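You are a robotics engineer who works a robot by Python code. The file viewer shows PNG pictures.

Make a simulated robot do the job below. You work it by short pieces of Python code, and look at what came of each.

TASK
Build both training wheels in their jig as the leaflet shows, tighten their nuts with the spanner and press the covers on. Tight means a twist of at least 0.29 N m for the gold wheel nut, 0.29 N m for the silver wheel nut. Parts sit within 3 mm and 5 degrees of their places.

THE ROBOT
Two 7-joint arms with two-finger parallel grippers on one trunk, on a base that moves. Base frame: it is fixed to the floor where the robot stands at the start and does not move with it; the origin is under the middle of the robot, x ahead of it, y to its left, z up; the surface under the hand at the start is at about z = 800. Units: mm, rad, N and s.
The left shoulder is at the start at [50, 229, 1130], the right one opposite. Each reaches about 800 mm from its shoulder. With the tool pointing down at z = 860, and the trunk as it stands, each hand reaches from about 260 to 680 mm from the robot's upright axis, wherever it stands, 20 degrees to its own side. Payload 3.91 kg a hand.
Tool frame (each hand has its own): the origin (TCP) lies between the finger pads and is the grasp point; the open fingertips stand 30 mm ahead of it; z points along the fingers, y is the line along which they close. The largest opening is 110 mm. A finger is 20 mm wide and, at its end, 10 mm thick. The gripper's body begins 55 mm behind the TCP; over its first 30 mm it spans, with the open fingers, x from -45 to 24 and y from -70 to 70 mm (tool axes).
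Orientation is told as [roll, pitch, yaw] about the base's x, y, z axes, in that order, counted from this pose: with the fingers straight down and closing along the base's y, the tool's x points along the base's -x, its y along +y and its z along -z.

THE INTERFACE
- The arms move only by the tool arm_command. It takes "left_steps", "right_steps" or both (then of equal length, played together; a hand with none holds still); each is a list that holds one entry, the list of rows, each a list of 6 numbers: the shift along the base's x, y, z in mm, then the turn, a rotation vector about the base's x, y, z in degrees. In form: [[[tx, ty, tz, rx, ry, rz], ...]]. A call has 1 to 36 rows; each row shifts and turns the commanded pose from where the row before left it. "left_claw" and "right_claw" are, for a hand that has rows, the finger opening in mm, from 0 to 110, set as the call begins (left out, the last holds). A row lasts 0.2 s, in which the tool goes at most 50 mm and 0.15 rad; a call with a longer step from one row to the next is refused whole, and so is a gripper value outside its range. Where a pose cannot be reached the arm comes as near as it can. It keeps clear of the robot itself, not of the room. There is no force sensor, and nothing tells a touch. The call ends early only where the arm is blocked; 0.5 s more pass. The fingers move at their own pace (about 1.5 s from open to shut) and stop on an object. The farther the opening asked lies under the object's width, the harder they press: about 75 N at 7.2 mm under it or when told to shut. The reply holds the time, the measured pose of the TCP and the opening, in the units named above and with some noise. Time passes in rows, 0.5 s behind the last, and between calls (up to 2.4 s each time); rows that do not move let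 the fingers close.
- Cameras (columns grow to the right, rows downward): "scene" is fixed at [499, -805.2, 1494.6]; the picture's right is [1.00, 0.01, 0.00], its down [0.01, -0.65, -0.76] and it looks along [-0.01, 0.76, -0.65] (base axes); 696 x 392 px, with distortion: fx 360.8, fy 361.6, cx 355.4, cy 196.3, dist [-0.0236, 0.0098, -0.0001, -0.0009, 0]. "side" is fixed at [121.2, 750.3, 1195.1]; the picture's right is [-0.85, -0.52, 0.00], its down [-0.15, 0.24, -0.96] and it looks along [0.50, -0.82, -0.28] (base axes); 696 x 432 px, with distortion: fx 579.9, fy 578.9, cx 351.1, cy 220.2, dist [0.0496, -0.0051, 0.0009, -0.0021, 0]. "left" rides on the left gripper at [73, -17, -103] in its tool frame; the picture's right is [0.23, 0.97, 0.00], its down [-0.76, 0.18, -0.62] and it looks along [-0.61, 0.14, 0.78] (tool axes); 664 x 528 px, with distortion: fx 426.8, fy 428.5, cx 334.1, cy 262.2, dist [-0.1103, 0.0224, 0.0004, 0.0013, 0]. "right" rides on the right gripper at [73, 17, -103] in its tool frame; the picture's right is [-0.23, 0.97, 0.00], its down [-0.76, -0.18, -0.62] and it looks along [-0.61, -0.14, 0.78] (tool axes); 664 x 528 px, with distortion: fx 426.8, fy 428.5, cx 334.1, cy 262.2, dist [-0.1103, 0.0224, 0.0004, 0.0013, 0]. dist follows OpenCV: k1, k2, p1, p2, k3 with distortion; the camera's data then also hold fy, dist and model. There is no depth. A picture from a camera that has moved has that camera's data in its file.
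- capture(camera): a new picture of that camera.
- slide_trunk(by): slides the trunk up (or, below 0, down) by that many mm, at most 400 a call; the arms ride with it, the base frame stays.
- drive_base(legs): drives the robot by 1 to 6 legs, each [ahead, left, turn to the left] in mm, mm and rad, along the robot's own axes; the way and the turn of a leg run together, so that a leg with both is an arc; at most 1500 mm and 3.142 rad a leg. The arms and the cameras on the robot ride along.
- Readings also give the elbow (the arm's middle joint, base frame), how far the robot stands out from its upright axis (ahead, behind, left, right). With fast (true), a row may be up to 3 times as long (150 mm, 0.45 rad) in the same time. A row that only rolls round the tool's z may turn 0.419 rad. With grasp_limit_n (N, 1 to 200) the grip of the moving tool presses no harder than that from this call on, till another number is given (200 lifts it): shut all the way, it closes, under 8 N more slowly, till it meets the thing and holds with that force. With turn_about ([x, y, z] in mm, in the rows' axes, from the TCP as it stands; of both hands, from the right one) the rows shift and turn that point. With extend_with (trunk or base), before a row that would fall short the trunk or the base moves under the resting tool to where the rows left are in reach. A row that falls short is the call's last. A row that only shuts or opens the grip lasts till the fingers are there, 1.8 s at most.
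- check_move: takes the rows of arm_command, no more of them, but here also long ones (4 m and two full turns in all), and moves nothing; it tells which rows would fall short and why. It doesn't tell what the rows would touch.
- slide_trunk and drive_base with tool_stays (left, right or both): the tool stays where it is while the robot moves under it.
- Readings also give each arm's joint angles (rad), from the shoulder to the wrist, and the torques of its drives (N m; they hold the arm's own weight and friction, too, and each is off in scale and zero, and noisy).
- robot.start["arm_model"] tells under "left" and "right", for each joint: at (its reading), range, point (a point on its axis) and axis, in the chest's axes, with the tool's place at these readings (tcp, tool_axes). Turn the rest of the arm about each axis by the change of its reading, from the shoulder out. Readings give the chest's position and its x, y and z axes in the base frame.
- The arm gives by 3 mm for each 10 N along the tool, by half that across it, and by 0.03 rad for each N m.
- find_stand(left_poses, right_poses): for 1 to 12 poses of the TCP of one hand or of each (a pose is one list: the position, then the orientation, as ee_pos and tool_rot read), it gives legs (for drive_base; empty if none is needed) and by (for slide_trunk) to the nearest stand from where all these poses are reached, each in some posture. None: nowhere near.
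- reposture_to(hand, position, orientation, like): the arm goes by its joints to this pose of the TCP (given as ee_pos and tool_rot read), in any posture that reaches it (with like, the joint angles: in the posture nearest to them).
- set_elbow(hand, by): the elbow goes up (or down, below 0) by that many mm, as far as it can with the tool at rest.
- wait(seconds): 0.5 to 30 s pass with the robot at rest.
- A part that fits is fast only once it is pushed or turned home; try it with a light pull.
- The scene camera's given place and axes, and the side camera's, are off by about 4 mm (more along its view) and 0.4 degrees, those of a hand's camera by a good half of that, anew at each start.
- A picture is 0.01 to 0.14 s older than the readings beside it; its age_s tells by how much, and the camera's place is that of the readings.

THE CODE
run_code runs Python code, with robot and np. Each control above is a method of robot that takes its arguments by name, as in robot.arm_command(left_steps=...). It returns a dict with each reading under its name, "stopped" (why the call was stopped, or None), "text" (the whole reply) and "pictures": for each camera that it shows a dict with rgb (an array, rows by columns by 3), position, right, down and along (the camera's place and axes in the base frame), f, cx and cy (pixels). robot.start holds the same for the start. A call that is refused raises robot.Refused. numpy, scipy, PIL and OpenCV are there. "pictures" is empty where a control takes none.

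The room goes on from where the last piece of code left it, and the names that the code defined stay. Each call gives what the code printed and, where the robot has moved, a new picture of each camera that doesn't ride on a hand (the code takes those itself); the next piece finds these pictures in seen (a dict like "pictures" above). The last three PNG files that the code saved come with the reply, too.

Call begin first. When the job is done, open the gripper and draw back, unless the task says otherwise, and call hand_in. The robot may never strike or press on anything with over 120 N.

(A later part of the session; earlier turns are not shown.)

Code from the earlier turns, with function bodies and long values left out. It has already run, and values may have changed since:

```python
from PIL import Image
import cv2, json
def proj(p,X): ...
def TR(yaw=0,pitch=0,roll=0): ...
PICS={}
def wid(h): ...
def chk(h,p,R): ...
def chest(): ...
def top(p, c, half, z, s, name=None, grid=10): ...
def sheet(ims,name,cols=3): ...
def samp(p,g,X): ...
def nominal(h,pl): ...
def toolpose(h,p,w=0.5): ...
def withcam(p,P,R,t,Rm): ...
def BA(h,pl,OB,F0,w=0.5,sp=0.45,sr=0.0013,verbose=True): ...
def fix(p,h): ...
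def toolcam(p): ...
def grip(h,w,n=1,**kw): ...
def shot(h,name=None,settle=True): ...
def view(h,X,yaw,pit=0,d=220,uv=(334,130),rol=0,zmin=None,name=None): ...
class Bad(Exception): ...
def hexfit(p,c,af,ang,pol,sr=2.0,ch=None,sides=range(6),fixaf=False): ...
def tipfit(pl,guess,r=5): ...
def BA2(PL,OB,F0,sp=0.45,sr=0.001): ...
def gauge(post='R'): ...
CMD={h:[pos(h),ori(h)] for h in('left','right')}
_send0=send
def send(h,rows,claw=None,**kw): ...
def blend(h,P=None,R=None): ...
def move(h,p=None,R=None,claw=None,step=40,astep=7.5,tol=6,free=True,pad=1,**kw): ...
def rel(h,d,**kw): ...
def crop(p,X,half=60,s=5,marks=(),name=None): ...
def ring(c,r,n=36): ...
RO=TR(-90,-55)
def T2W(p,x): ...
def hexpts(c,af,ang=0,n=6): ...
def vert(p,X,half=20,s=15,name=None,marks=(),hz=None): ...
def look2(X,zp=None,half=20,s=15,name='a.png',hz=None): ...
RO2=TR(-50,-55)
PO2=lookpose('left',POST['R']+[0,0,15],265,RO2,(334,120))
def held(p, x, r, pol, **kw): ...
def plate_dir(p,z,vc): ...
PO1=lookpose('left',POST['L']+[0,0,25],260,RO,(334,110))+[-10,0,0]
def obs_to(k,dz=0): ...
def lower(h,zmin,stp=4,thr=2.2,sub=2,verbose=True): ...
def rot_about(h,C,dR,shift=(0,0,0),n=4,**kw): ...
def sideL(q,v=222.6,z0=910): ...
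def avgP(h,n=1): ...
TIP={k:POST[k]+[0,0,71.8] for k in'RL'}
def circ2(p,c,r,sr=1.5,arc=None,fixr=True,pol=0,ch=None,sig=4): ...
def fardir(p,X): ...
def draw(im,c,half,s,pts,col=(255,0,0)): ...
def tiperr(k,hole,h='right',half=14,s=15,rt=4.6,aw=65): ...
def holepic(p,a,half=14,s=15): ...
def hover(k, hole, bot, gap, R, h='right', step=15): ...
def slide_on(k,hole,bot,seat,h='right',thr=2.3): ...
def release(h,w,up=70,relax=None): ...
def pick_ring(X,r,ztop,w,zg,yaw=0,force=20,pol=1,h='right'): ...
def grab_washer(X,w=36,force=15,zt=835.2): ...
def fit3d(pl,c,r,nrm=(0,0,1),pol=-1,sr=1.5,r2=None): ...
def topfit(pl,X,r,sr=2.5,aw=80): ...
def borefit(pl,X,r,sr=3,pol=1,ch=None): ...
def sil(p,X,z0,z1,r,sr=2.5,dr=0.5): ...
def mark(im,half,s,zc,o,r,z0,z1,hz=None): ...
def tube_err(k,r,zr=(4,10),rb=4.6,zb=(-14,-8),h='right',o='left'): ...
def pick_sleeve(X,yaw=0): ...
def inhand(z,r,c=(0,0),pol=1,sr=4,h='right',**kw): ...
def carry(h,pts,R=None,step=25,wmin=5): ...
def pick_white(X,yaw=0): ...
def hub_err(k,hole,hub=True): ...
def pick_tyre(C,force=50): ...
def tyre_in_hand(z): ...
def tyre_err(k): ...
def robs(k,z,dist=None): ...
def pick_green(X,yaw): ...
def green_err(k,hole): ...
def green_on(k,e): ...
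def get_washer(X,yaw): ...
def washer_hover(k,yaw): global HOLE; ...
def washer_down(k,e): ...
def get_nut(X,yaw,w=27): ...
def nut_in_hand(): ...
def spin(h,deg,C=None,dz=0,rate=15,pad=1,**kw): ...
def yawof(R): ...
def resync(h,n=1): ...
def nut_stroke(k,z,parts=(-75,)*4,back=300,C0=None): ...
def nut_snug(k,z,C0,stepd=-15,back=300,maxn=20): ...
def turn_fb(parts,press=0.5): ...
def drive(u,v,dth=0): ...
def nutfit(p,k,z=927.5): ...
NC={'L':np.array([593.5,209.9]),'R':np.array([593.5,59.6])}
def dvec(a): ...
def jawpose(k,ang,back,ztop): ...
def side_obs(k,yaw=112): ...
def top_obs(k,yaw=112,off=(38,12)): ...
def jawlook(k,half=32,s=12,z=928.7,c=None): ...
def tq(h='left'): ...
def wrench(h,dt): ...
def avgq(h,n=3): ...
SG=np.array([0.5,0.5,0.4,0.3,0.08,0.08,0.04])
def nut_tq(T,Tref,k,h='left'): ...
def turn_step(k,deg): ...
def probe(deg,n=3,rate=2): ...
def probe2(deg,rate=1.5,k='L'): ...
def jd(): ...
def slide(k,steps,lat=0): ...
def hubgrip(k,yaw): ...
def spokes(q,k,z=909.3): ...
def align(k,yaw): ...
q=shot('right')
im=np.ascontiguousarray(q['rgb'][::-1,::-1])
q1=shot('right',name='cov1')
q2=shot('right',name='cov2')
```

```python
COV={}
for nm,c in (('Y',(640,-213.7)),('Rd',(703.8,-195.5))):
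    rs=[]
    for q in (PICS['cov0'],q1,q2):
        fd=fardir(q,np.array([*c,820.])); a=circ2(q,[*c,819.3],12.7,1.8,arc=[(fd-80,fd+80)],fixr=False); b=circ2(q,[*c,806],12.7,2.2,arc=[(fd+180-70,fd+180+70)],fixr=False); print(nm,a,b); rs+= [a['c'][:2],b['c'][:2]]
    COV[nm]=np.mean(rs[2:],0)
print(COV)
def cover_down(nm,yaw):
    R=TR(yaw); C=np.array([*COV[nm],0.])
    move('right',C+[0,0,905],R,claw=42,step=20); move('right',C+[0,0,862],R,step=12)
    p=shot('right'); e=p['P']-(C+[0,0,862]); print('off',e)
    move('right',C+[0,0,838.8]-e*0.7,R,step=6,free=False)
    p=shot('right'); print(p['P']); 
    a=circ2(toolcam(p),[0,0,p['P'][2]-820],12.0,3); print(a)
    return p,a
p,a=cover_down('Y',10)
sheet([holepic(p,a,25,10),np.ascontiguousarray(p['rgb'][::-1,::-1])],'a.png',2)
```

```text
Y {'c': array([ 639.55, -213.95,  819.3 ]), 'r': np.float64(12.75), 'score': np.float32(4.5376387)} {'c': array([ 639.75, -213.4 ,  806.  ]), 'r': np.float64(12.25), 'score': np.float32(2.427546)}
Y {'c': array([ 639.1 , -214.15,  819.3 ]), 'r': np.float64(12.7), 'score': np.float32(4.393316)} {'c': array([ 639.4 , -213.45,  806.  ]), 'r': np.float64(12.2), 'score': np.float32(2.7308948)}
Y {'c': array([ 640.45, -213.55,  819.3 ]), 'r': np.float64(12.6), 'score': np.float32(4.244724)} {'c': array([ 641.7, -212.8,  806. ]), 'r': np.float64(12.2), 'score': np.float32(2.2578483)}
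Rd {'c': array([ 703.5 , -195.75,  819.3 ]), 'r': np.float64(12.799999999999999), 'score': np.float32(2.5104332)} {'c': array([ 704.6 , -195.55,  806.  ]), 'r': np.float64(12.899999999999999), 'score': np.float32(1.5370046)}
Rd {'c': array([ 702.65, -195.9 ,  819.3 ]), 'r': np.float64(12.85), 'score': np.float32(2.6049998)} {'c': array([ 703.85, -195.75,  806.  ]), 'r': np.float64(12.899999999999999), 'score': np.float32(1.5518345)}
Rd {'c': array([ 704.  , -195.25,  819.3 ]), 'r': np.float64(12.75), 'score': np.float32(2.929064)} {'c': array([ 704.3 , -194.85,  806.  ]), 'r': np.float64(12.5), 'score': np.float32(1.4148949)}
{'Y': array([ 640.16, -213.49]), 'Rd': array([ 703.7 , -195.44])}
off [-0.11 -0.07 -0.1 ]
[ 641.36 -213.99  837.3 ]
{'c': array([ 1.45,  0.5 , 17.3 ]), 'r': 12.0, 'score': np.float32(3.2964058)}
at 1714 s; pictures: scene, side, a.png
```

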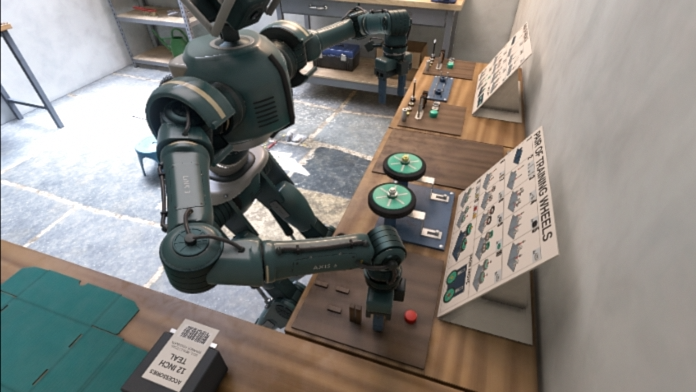

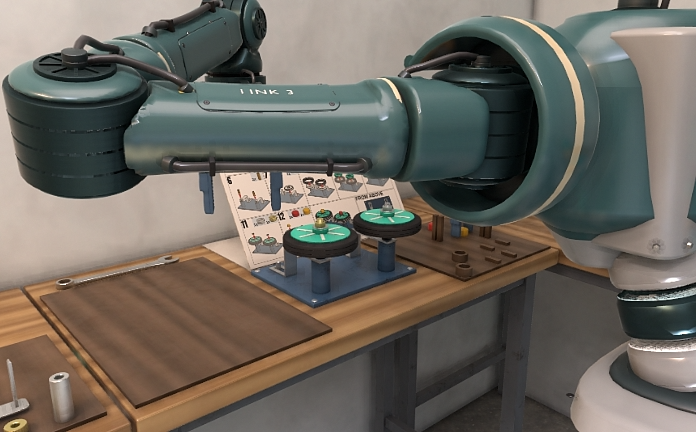

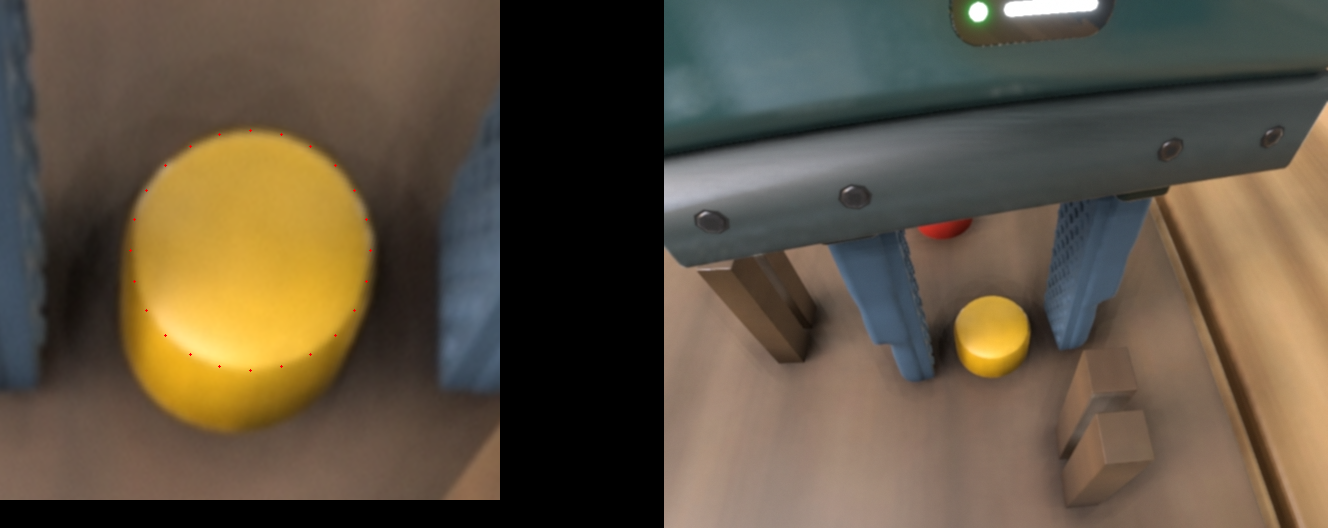

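```python
def cover_grab(a,dz):
    R=CMD['right'][1]; rel('right',R@np.array([a['c'][0],a['c'][1],0])+[0,0,dz],free=False)
    p=shot('right'); b=circ2(toolcam(p),[0,0,p['P'][2]-820],12.0,3); print('before',p['P'],b)
    grip('right',29,n=3,grasp_limit_n=7); grip('right',0,n=8,grasp_limit_n=7); grip('right',0,n=3,grasp_limit_n=10)
    zs=[shot('right')['P'][2] for i in range(2)]; zt=np.mean(zs)-820; print('w',wid('right'),zs)
    rel('right',[0,0,8],step=3,free=False); rel('right',[0,0,62],step=12)
    p=shot('right'); tc=toolcam(p)
    t=circ2(tc,[0,0,zt],12.0,3,fixr=False); bt=circ2(tc,[0,0,zt+14],12.7,3,arc=[(-50,70)],fixr=True); print(t,bt,wid('right'))
    return p,t,bt,zt
p,t,bt,zt=cover_grab(a,1.0)
sheet([holepic(p,t,22,12),holepic(p,bt,22,12)],'a.png',2)
```

```text
before [ 639.32 -213.44  838.84] {'c': array([ 0.05, -0.1 , 18.84]), 'r': 12.0, 'score': np.float32(3.25425)}
w 25.2 [np.float64(838.8419899723008), np.float64(838.8425282560751)]
{'c': array([ 0.1 ,  0.5 , 18.84]), 'r': np.float64(11.95), 'score': np.float32(2.1839497)} {'c': array([-0.25,  0.2 , 32.84]), 'r': 12.7, 'score': np.float32(3.0417676)} 25.2
at 1724 s; pictures: scene, side, a.png
```

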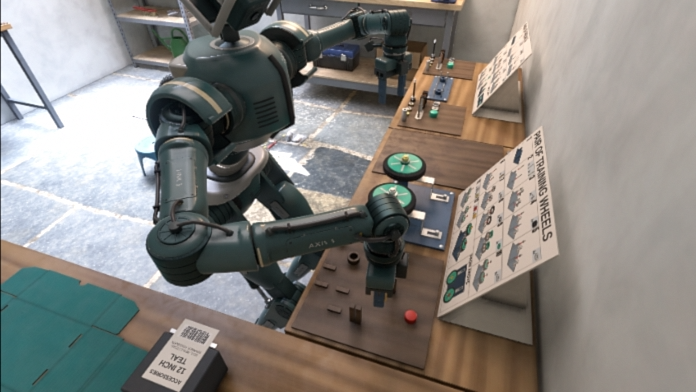

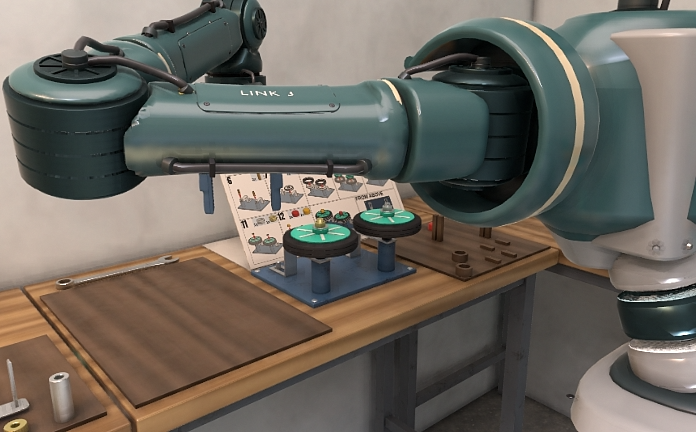

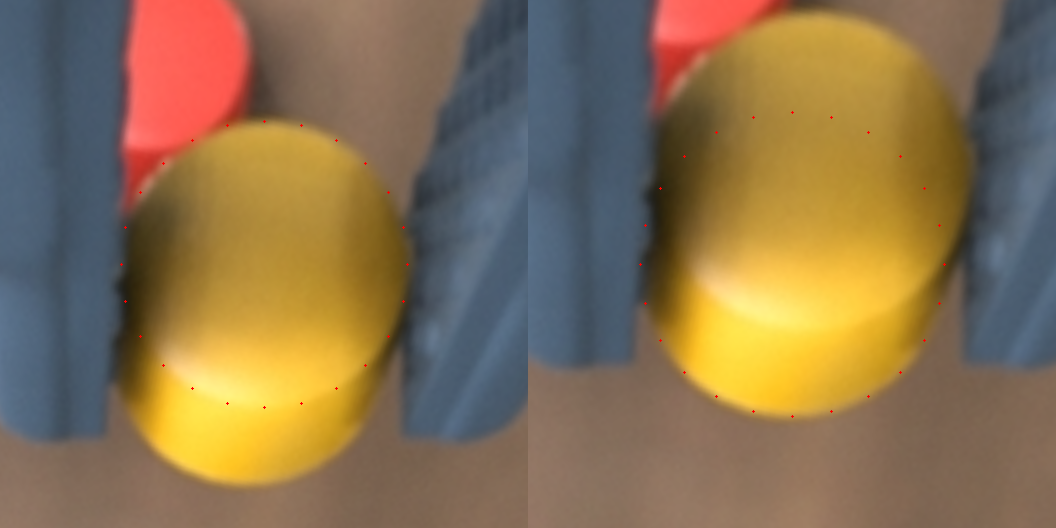

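```python
print(PO1,RO,PO2,RO2,TIP,wid('left'))
CH=np.array([0.0,0.3]); CB=zt+14
grip('left',100,n=3,grasp_limit_n=50)
obs_to('L')
carry('right',[[630,-200,1005],[600,60,1005],[594,205,1000]],TR(10),step=25,wmin=20)
hover('L',CH,CB,3,TR(10),step=8)
p=shot('right'); q=shot('left',settle=False); print(p['P']-CMD['right'][0],T2W(p,[*CH,CB]))
X=np.array([*NC['L'],930])
sheet([vert(q,X,24,14),vert(p,X,24,14)],'a.png',2)
Image.fromarray(np.ascontiguousarray(q['rgb'][::-1,::-1])).save('b.png')
```

```text
[581.93 332.36 958.66] [[-0.    1.    0.  ]
 [ 0.57  0.   -0.82]
 [-0.82  0.   -0.57]] [508.46 155.99 944.82] [[-0.37  0.77  0.53]
 [ 0.44  0.64 -0.63]
 [-0.82  0.   -0.57]] {'R': array([593.8,  59.3, 932.3]), 'L': array([593.6, 209.6, 932.3])} 69.7
w 25.2
[ 0.26 -1.53  0.21] [593.85 208.01 935.55]
at 1737 s; pictures: scene, side, a.png, b.png
```

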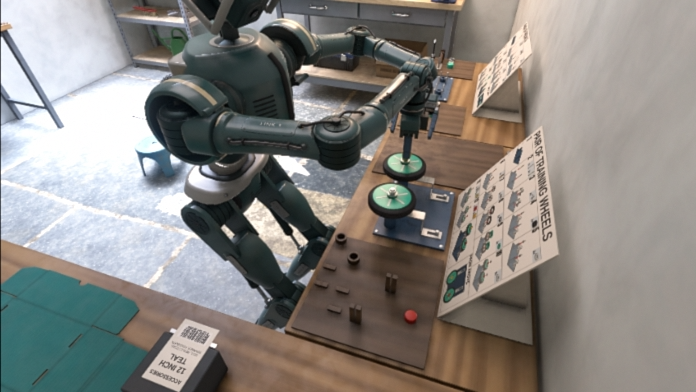

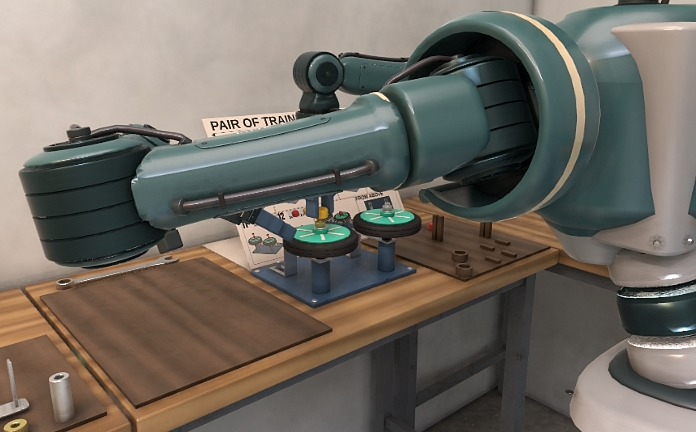

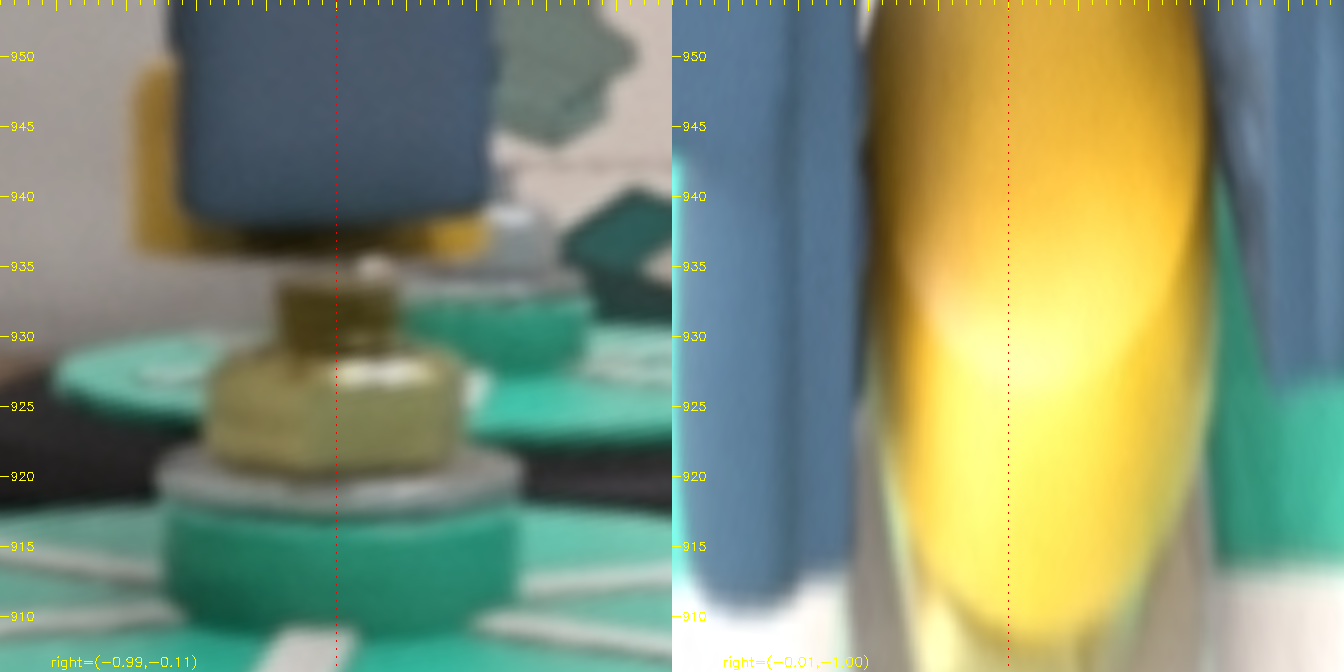

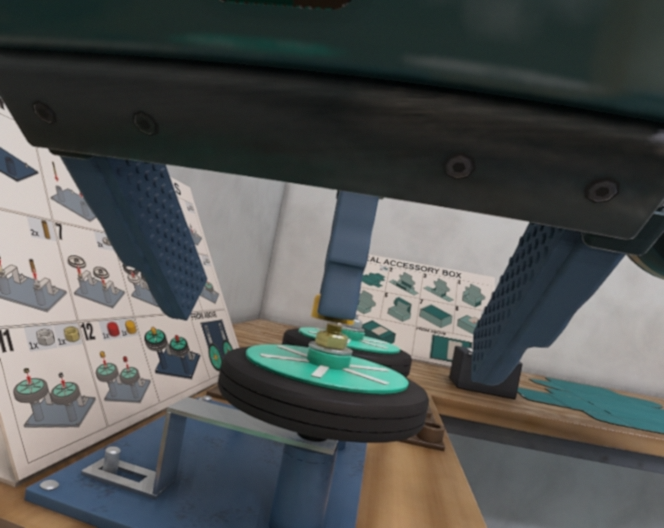

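```python
def cov_err(k,zb):
    p=shot('right'); q=shot('left',settle=False); X=np.array([*NC[k],925]); A=[];b=[];ims=[]
    for c,zz,zw,rw in((p,(zb+4,zb+10),(917.5,920),12.9),(q,(zb+0.5,zb+1.8),(911,915),12.7)):
        o1,r1,ex=sil(c,X,zz[0],zz[1],12.7,sr=3,dr=0.3); o2,r2,_=sil(c,X,zw[0],zw[1],rw,sr=3,dr=0.3)
        A.append(ex[:2]); b.append(o2-o1); im=vert(c,X,24,14); mark(im,24,14,925,o1,r1,*zz); mark(im,24,14,925,o2,r2,*zw); ims.append(im)
        print('   cover %.2f r %.2f hub %.2f r %.2f'%(o1,r1,o2,r2))
    e=np.linalg.solve(A,b); print('err',e,'P',p['P'],'P-cmd',p['P']-CMD['right'][0]); return e,ims
rel('right',[-1.6,0.7,-4.5],step=2,free=False)
e,ims=cov_err('L',931.3)
sheet(ims,'a.png',2)
```

```text
cover 0.45 r 12.40 hub 0.55 r 13.20
   cover 0.20 r 12.65 hub 0.30 r 12.65
err [-0.09 -0.1 ] P [592.65 208.99 963.18] P-cmd [ 0.56 -0.88 -0.49]
at 1738 s; pictures: scene, side, a.png
```

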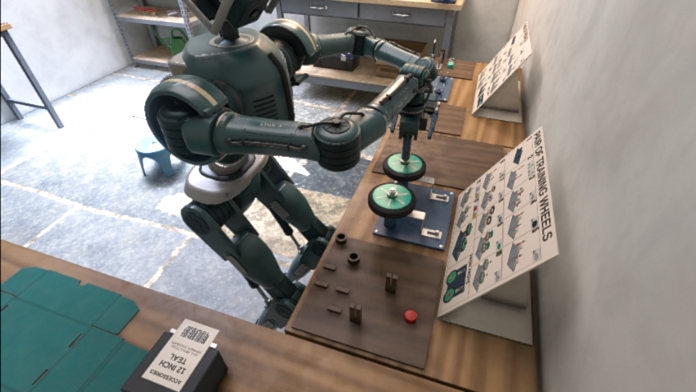

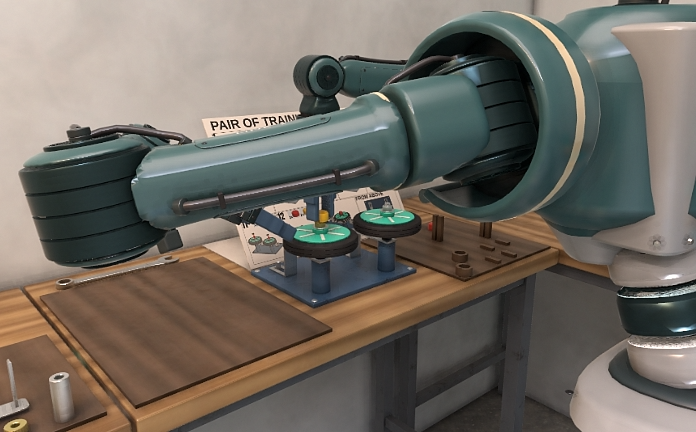

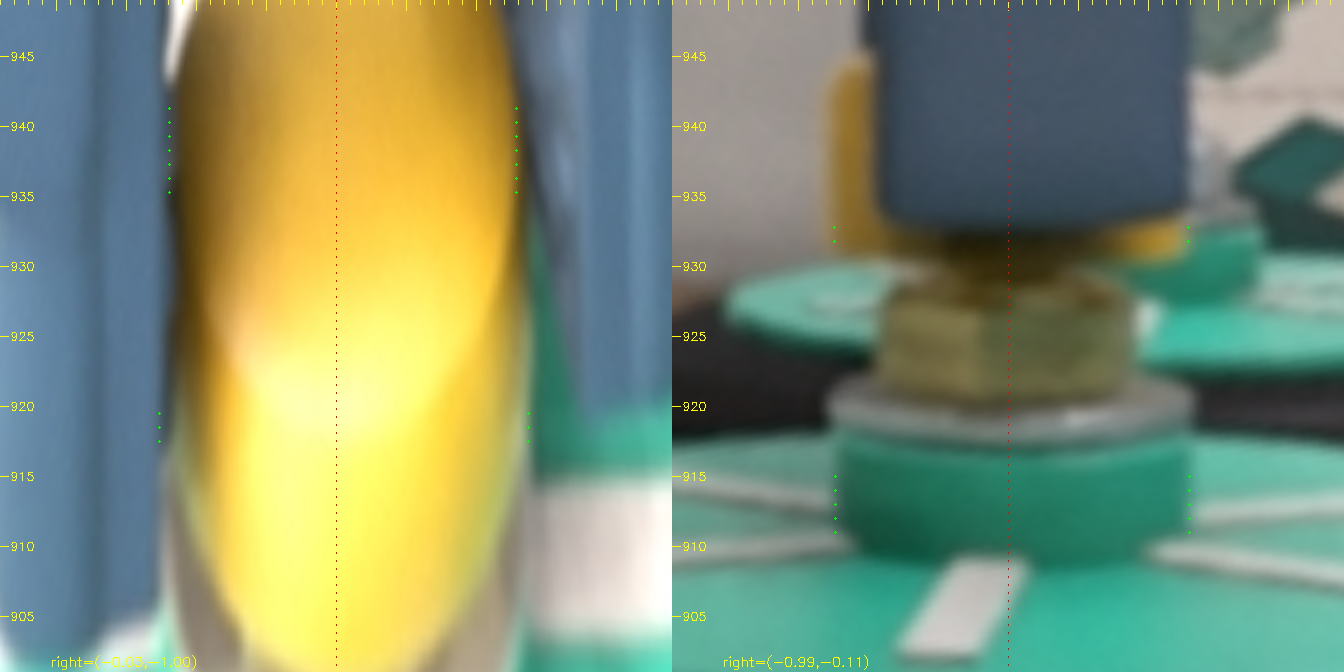

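```python
def cov_lower(k,steps):
    ims=[]; T1=tq('right').copy(); X=np.array([*NC[k],925])
    for s in steps:
        rel('right',[0,0,-s],step=1,free=False,tol=12); p=shot('right'); q=shot('left',settle=False)
        t=circ2(toolcam(p),[0,0,zt],11.95,3); e=p['P']-CMD['right'][0]
        print('z %.1f'%p['P'][2],'e',e,'top in hand',t['c'][:2],'w',wid('right'),'dT',tq('right')-T1)
        ims.append(vert(q,X,22,10))
        if e[2]>2.5: break
    return ims
ims=cov_lower('L',(2,2,2,2)); sheet(ims,'a.png',4)
```

```text
z 961.2 e [ 1.14 -1.45 -0.47] top in hand [0.45 0.4 ] w 25.0 dT [-0.16  0.04  0.02 -0.05 -0.01  0.   -0.02]
z 959.4 e [ 1.39  0.13 -0.32] top in hand [0.45 0.4 ] w 25.0 dT [-0.24  0.33 -0.08 -0.03 -0.01 -0.01 -0.01]
z 957.1 e [ 0.78 -0.63 -0.55] top in hand [0.45 0.4 ] w 25.0 dT [-0.04 -0.29 -0.04  0.05 -0.02  0.    0.  ]
z 955.2 e [ 1.37 -0.84 -0.47] top in hand [0.45 0.4 ] w 25.0 dT [ 0.16  0.23  0.04  0.04 -0.02  0.01  0.  ]
at 1743 s; pictures: scene, side, a.png
```

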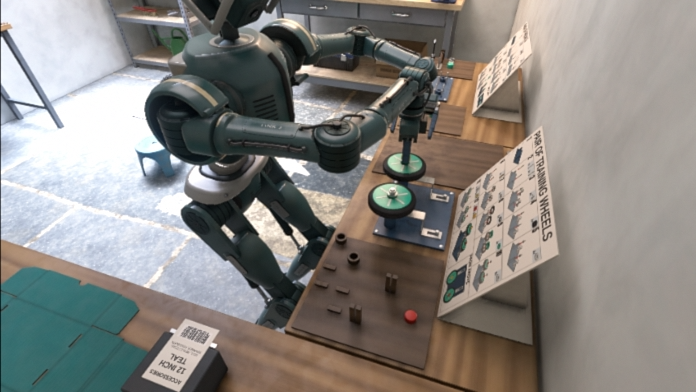

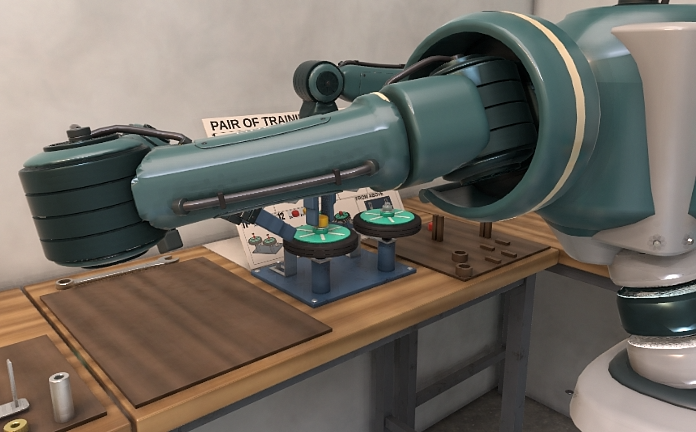

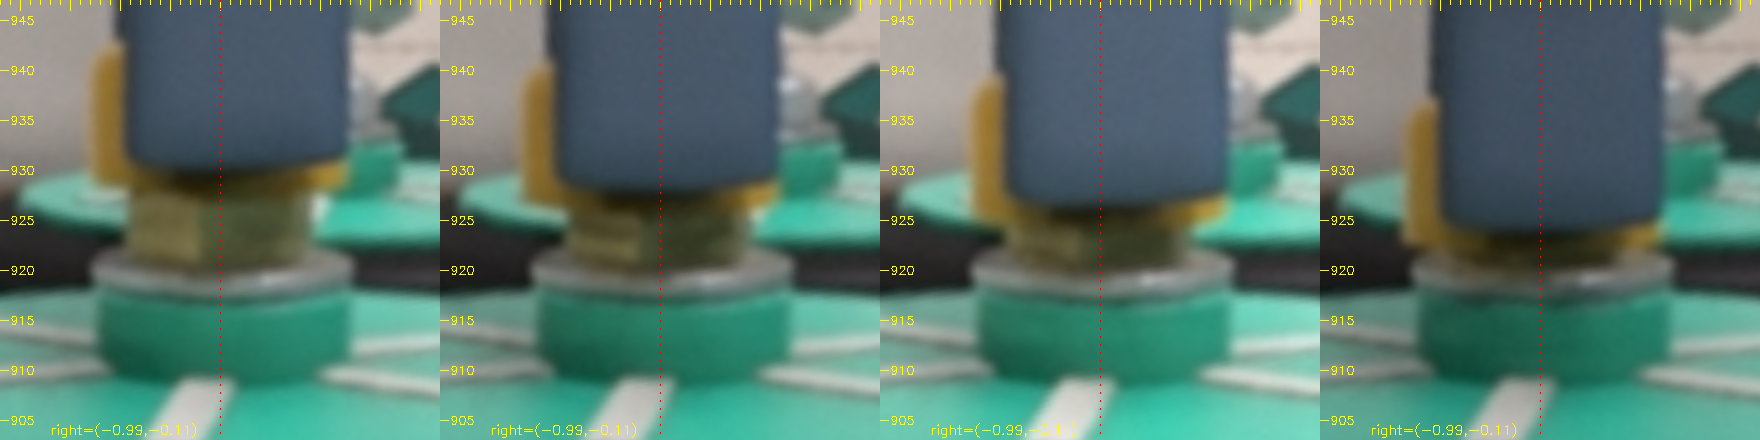

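```python
rel('right',[-0.9,0.3,0],free=False)
ims=cov_lower('L',(1.2,1.2,1.5,1.5)); sheet(ims,'a.png',4)
```

```text
z 954.1 e [ 0.95 -0.68 -0.38] top in hand [0.45 0.4 ] w 25.0 dT [-0.05  0.45  0.04  0.12  0.01 -0.06 -0.02]
z 954.0 e [ 1.02 -0.34  0.68] top in hand [0.45 0.4 ] w 25.0 dT [-1.11  0.31 -0.71  0.06  0.05 -0.06 -0.03]
z 954.1 e [ 1.08 -0.39  2.35] top in hand [0.45 0.4 ] w 25.0 dT [-2.97  0.22 -1.71  0.03  0.07  0.06 -0.03]
move err right [1.   0.39 3.73] [ 0.11 -0.05  0.01]
z 954.0 e [ 1.03 -0.34  3.76] top in hand [0.45 0.4 ] w 25.0 dT [-3.69  0.42 -2.23  0.02  0.08  0.06 -0.03]
at 1748 s; pictures: scene, side, a.png
```

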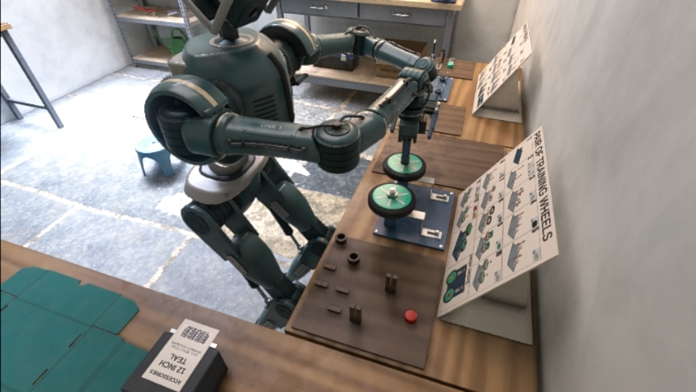

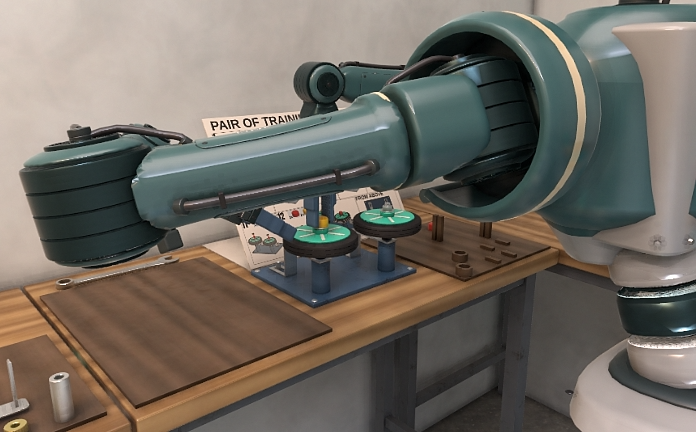

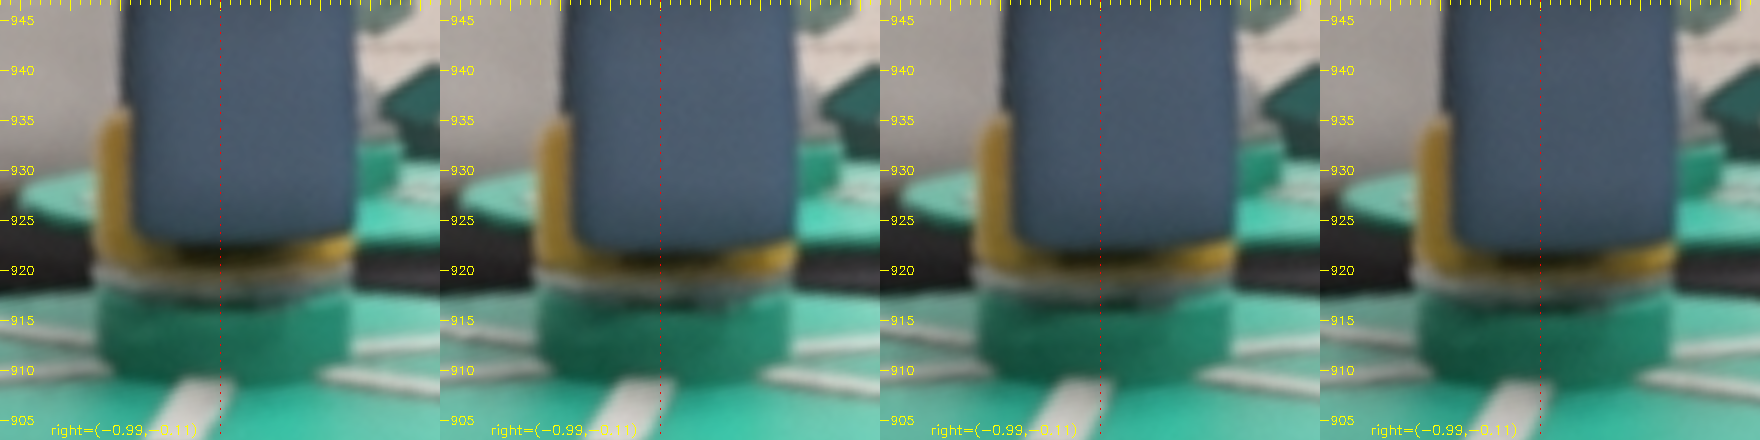

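```python
def cov_press(k,fmax=45):
    X=np.array([*NC[k],925]); e=shot('right',settle=False)['P']-CMD['right'][0]
    rel('right',[0,0,max(0,e[2])],step=1.5,free=False); grip('right',36,n=4,grasp_limit_n=10)
    rel('right',[0,0,20],step=4,free=False)
    q=shot('left'); ims=[vert(q,X,22,12)]
    grip('right',0,n=6,grasp_limit_n=20); print('w',wid('right'))
    rel('right',[0,0,-5],step=2,free=False); p=shot('right'); T1=tq('right').copy(); e0=p['P']-CMD['right'][0]; print(p['P'],e0)
    for i in range(14):
        send('right',[[0,0,-1.0,0,0,0]]*2) if False else None
        r=_send0('right',[[0,0,-1.0,0,0,0]]*2,None); CMD['right'][0]=CMD['right'][0]+[0,0,-2.]
        p=shot('right'); e=p['P']-CMD['right'][0]-e0; J=wrench('right',None); dT=tq('right')-T1
        F=np.linalg.lstsq(J[:,:3]/SG[:,None],dT/SG,rcond=None)[0]
        print('z %.1f'%p['P'][2],'e',e,'F',F,r['stopped'])
        if r['stopped'] or e[2]*10/3>fmax or -F[2]>fmax: break
    q=shot('left',settle=False); ims.append(vert(q,X,22,12))
    up=e[2]+8; n_=int(np.ceil(up/3)); _send0('right',[[0,0,up/n_,0,0,0]]*n_,None); CMD['right'][0]=CMD['right'][0]+[0,0,up]
    q=shot('left'); ims.append(vert(q,X,22,12)); p=shot('right',settle=False); print(p['P'],p['P']-CMD['right'][0])
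    return ims
ims=cov_press('L'); sheet(ims,'a.png',3)
```

```text
w 0.2
[592.43 209.57 968.95] [ 1.24 -0.6  -0.08]
z 966.6 e [-0.62 -0.65 -0.4 ] F [ 0.13 -0.15  0.01] None
z 965.9 e [-0.17 -0.48  0.91] F [-0.15 -0.15 -0.21] None
z 965.8 e [ 0.02 -0.01  2.86] F [-1.79 -0.17 -6.16] None
z 965.7 e [0.2  0.13 4.74] F [  0.13   0.8  -10.05] None
z 966.3 e [-0.23 -0.16  7.3 ] F [ -1.63   0.43 -13.9 ] None
z 966.3 e [-0.22 -0.21  9.33] F [ -1.53   0.52 -15.78] None
z 966.2 e [-0.28 -0.11 11.24] F [ -1.46   0.82 -19.62] None
z 965.5 e [-0.55  1.08 12.55] F [ -1.2    1.64 -25.7 ] None
z 965.5 e [-0.46  1.1  14.51] F [  1.04   1.95 -29.49] None
[591.39 209.61 973.35] [ 0.19 -0.57 -0.18]
at 1770 s; pictures: scene, side, a.png
```

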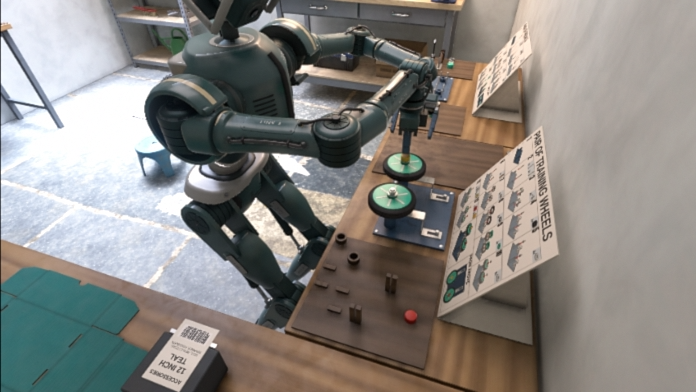

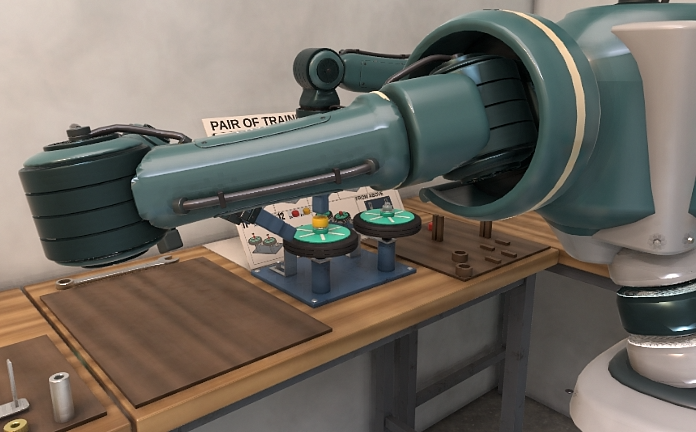

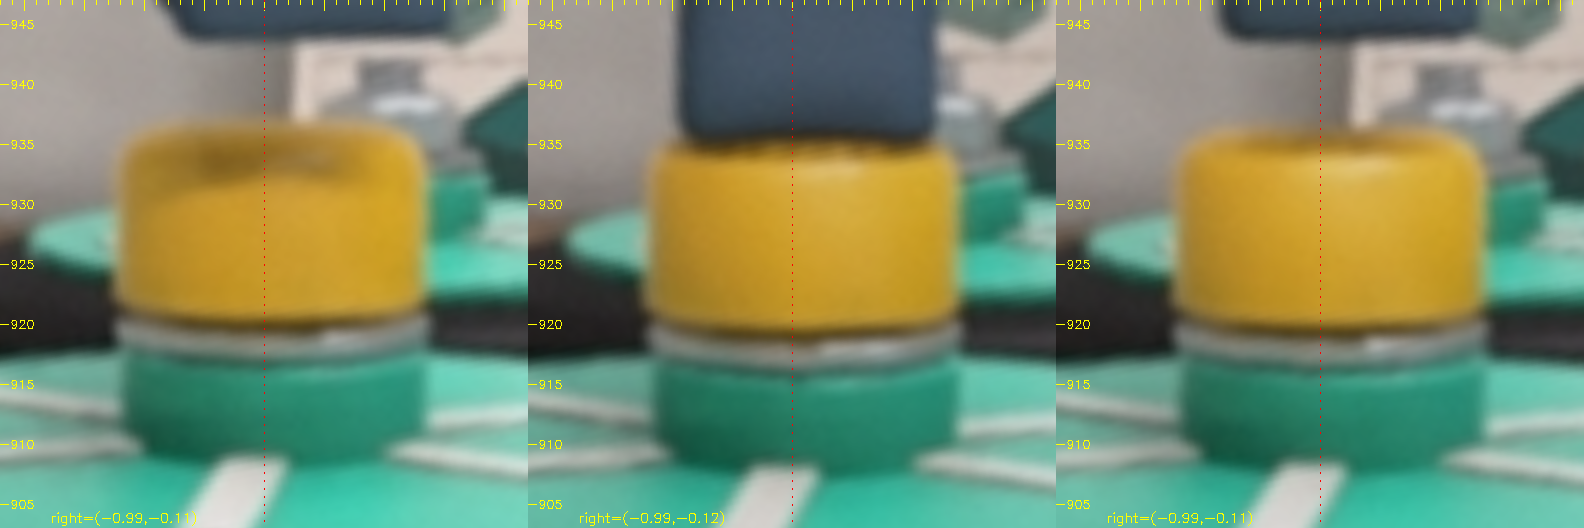

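```python
def pull_test(k,f=4,up=3):
    X=np.array([*NC[k],925])
    grip('right',36,n=5,grasp_limit_n=20)
    p=shot('right'); rel('right',[0,0,956-p['P'][2]],step=3,free=False)
    grip('right',0,n=8,grasp_limit_n=f); p=shot('right'); T1=tq('right').copy(); q=shot('left',settle=False); ims=[vert(q,X,22,12)]; z0=p['P'][2]; print('w',wid('right'),p['P'])
    for i in range(2):
        rel('right',[0,0,up/2],step=0.75,free=False); p=shot('right'); q=shot('left',settle=False); ims.append(vert(q,X,22,12))
        J=wrench('right',None); F=np.linalg.lstsq(J[:,:3]/SG[:,None],(tq('right')-T1)/SG,rcond=None)[0]; print(p['P'][2]-z0,F,wid('right'))
    return ims
ims=pull_test('L'); sheet(ims,'a.png',3)
```

```text
w 25.2 [592.34 209.4  955.86]
0.09016757117558427 [ 0.35 -0.03  2.71] 25.2
1.036017431255459 [-1.59 -0.53  6.45] 25.2
at 1780 s; pictures: scene, side, a.png
```

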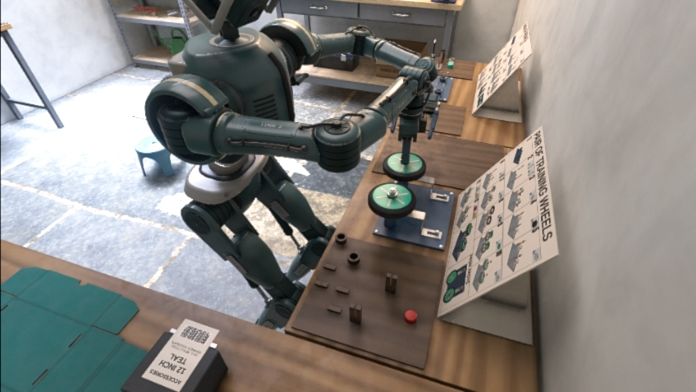

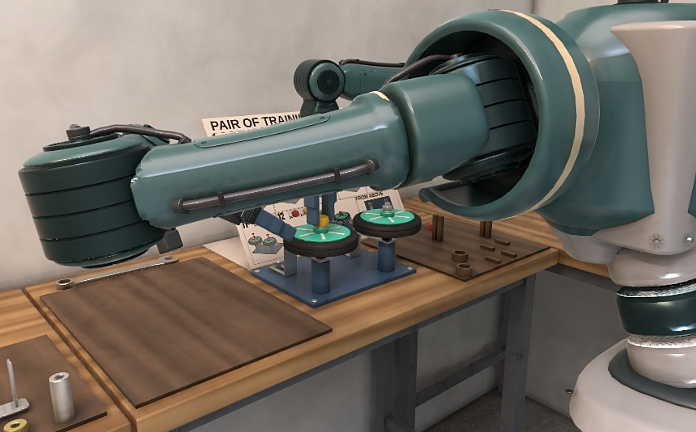

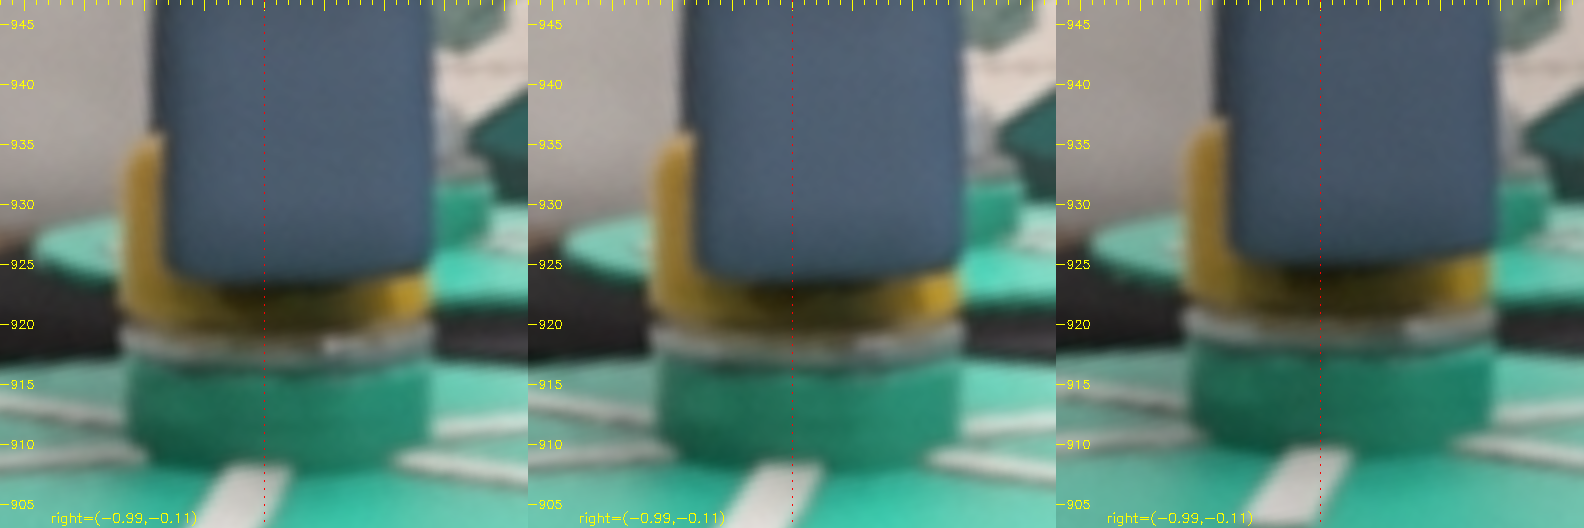

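```python
def set_back(k,up=3):
    X=np.array([*NC[k],925])
    rel('right',[0,0,-up-1.5],step=1,free=False,tol=10); print(shot('right')['P'])
    rel('right',[0,0,1.5],step=1,free=False)
    grip('right',40,n=5,grasp_limit_n=10); rel('right',[0,0,20],step=4,free=False); rel('right',[0,0,30],step=15)
    q=shot('left'); return vert(q,X,22,12),q
im,q=set_back('L')
sheet([ims[0],im],'a.png',2); Image.fromarray(np.ascontiguousarray(q['rgb'][::-1,::-1])).save('b.png')
```

```text
[592.05 209.46 956.09]
at 1787 s; pictures: scene, side, a.png, b.png
```

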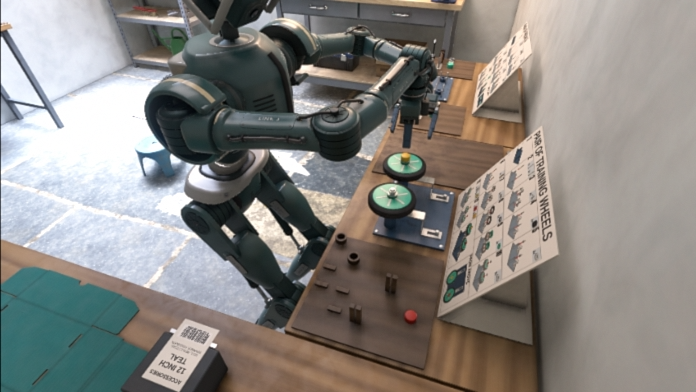

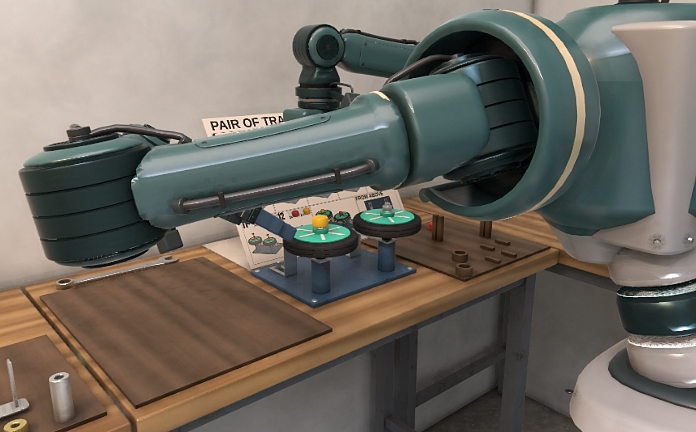

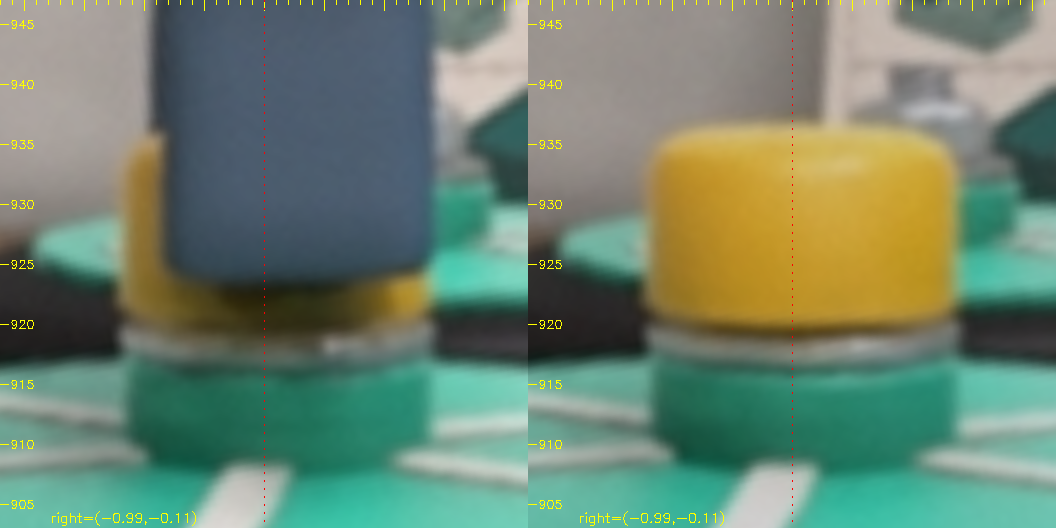

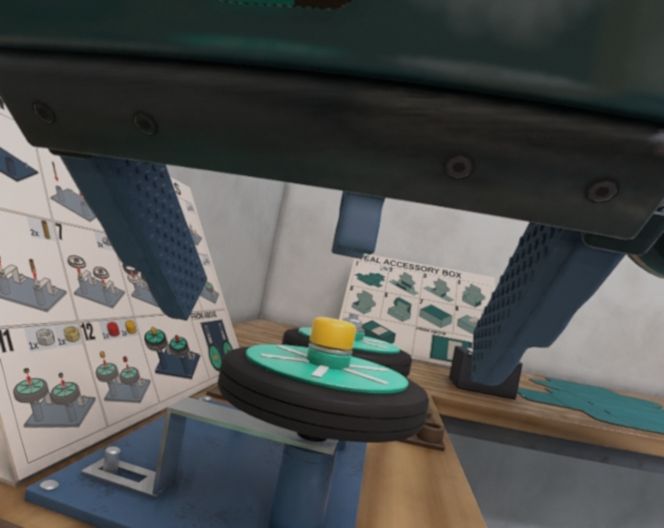

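```python
move('right',[600,60,1010],TR(10),step=25); move('right',[690,-190,1000],TR(10),step=25)
obs_to('R',12)
p,a=cover_down('Rd',10)
sheet([holepic(p,a,25,10),np.ascontiguousarray(p['rgb'][::-1,::-1])],'a.png',2)
```

```text
move err right [ 0.94 -3.36  1.4 ] [ 0.25 -0.07  0.02]
RESYNC [ -9.22 -16.13  -1.9 ] time_s: 1794.6
left_ee_pos: [545.5, 6.1, 1031.9]
left_tool_rot: [0.004, -0.961, -1.248]
left_gripper_width: 100.2
left_joint angles: [1.41, 1.03, -1.342, 2.512, 1.021, -0.892, 0.716]
left_joint torques: [9.87, 1.03, 6.11, -0.21, -0.31, 0.68, 0.01]
left_elbow: [541.8, 450.1, 1106.1]
left hand out of 
move err left [ 9.22 16.13  1.9 ] [ 0.03 -0.14 -3.57]
Traceback (most recent call last):
  File "code162", line 2, in <module>
    obs_to('R',12)
    ~~~~~~^^^^^^^^
  File "code41", line 10, in obs_to
    move('left',[*CMD['left'][0][:2],1030]); move('left',[P[0],P[1],1030],R)
                                             ~~~~^^^^^^^^^^^^^^^^^^^^^^^^^^^
  File "code26", line 34, in move
    if r.get('bad') or np.linalg.norm(e)>tol or np.linalg.norm(ea)>3: raise Bad('move')
                                                                      ^^^^^^^^^^^^^^^^^
Bad: move
at 1795 s; pictures: scene, side
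```

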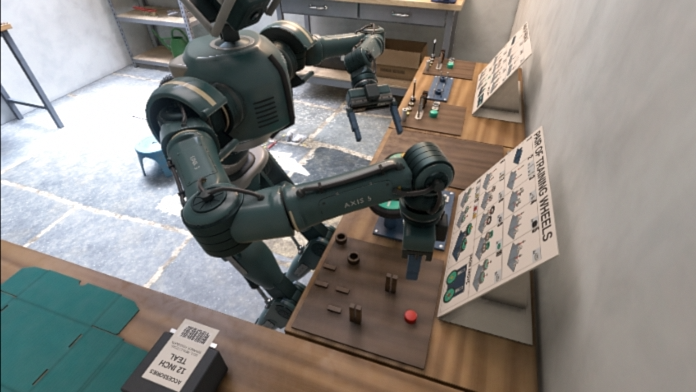

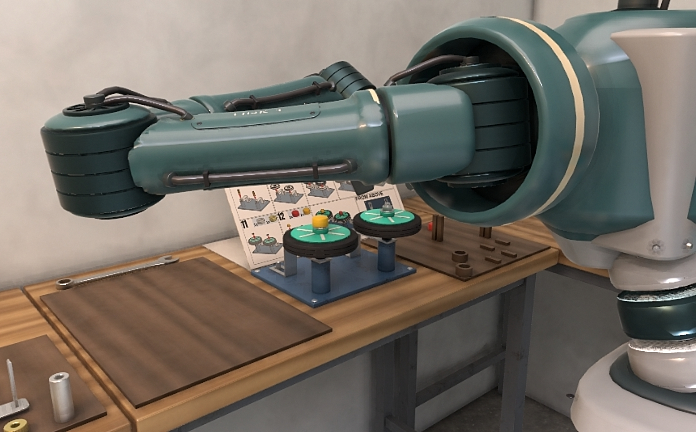

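```python
resync('left'); print(CMD['left'][0])
P=PO2+[0,0,14]; t_=chk('left',P,RO2); print(t_)
if 'every row' in t_:
    move('left',P,RO2,step=12)
    q=shot('left'); Image.fromarray(np.ascontiguousarray(q['rgb'][::-1,::-1])).save('b.png'); print(q['position'])
p,a=cover_down('Rd',10)
sheet([holepic(p,a,25,10),np.ascontiguousarray(p['rgb'][::-1,::-1])],'a.png',2)
```

```text
[ 518.    172.67 1031.76]
left hand would fall short: row 1 (row 1: joint 4 at its end (1 is at the shoulder); short by 19.0 mm and 0.017 rad; the last pose is in reach with the trunk moved by 50.0 mm; with extend_with the robot looks for a place from which the rows are in reach)
off [-0.37  0.83 -1.38]
[ 703.77 -196.49  840.11]
{'c': array([-0.6 ,  0.65, 20.11]), 'r': 12.0, 'score': np.float32(2.343778)}
at 1800 s; pictures: scene, side, a.png
```

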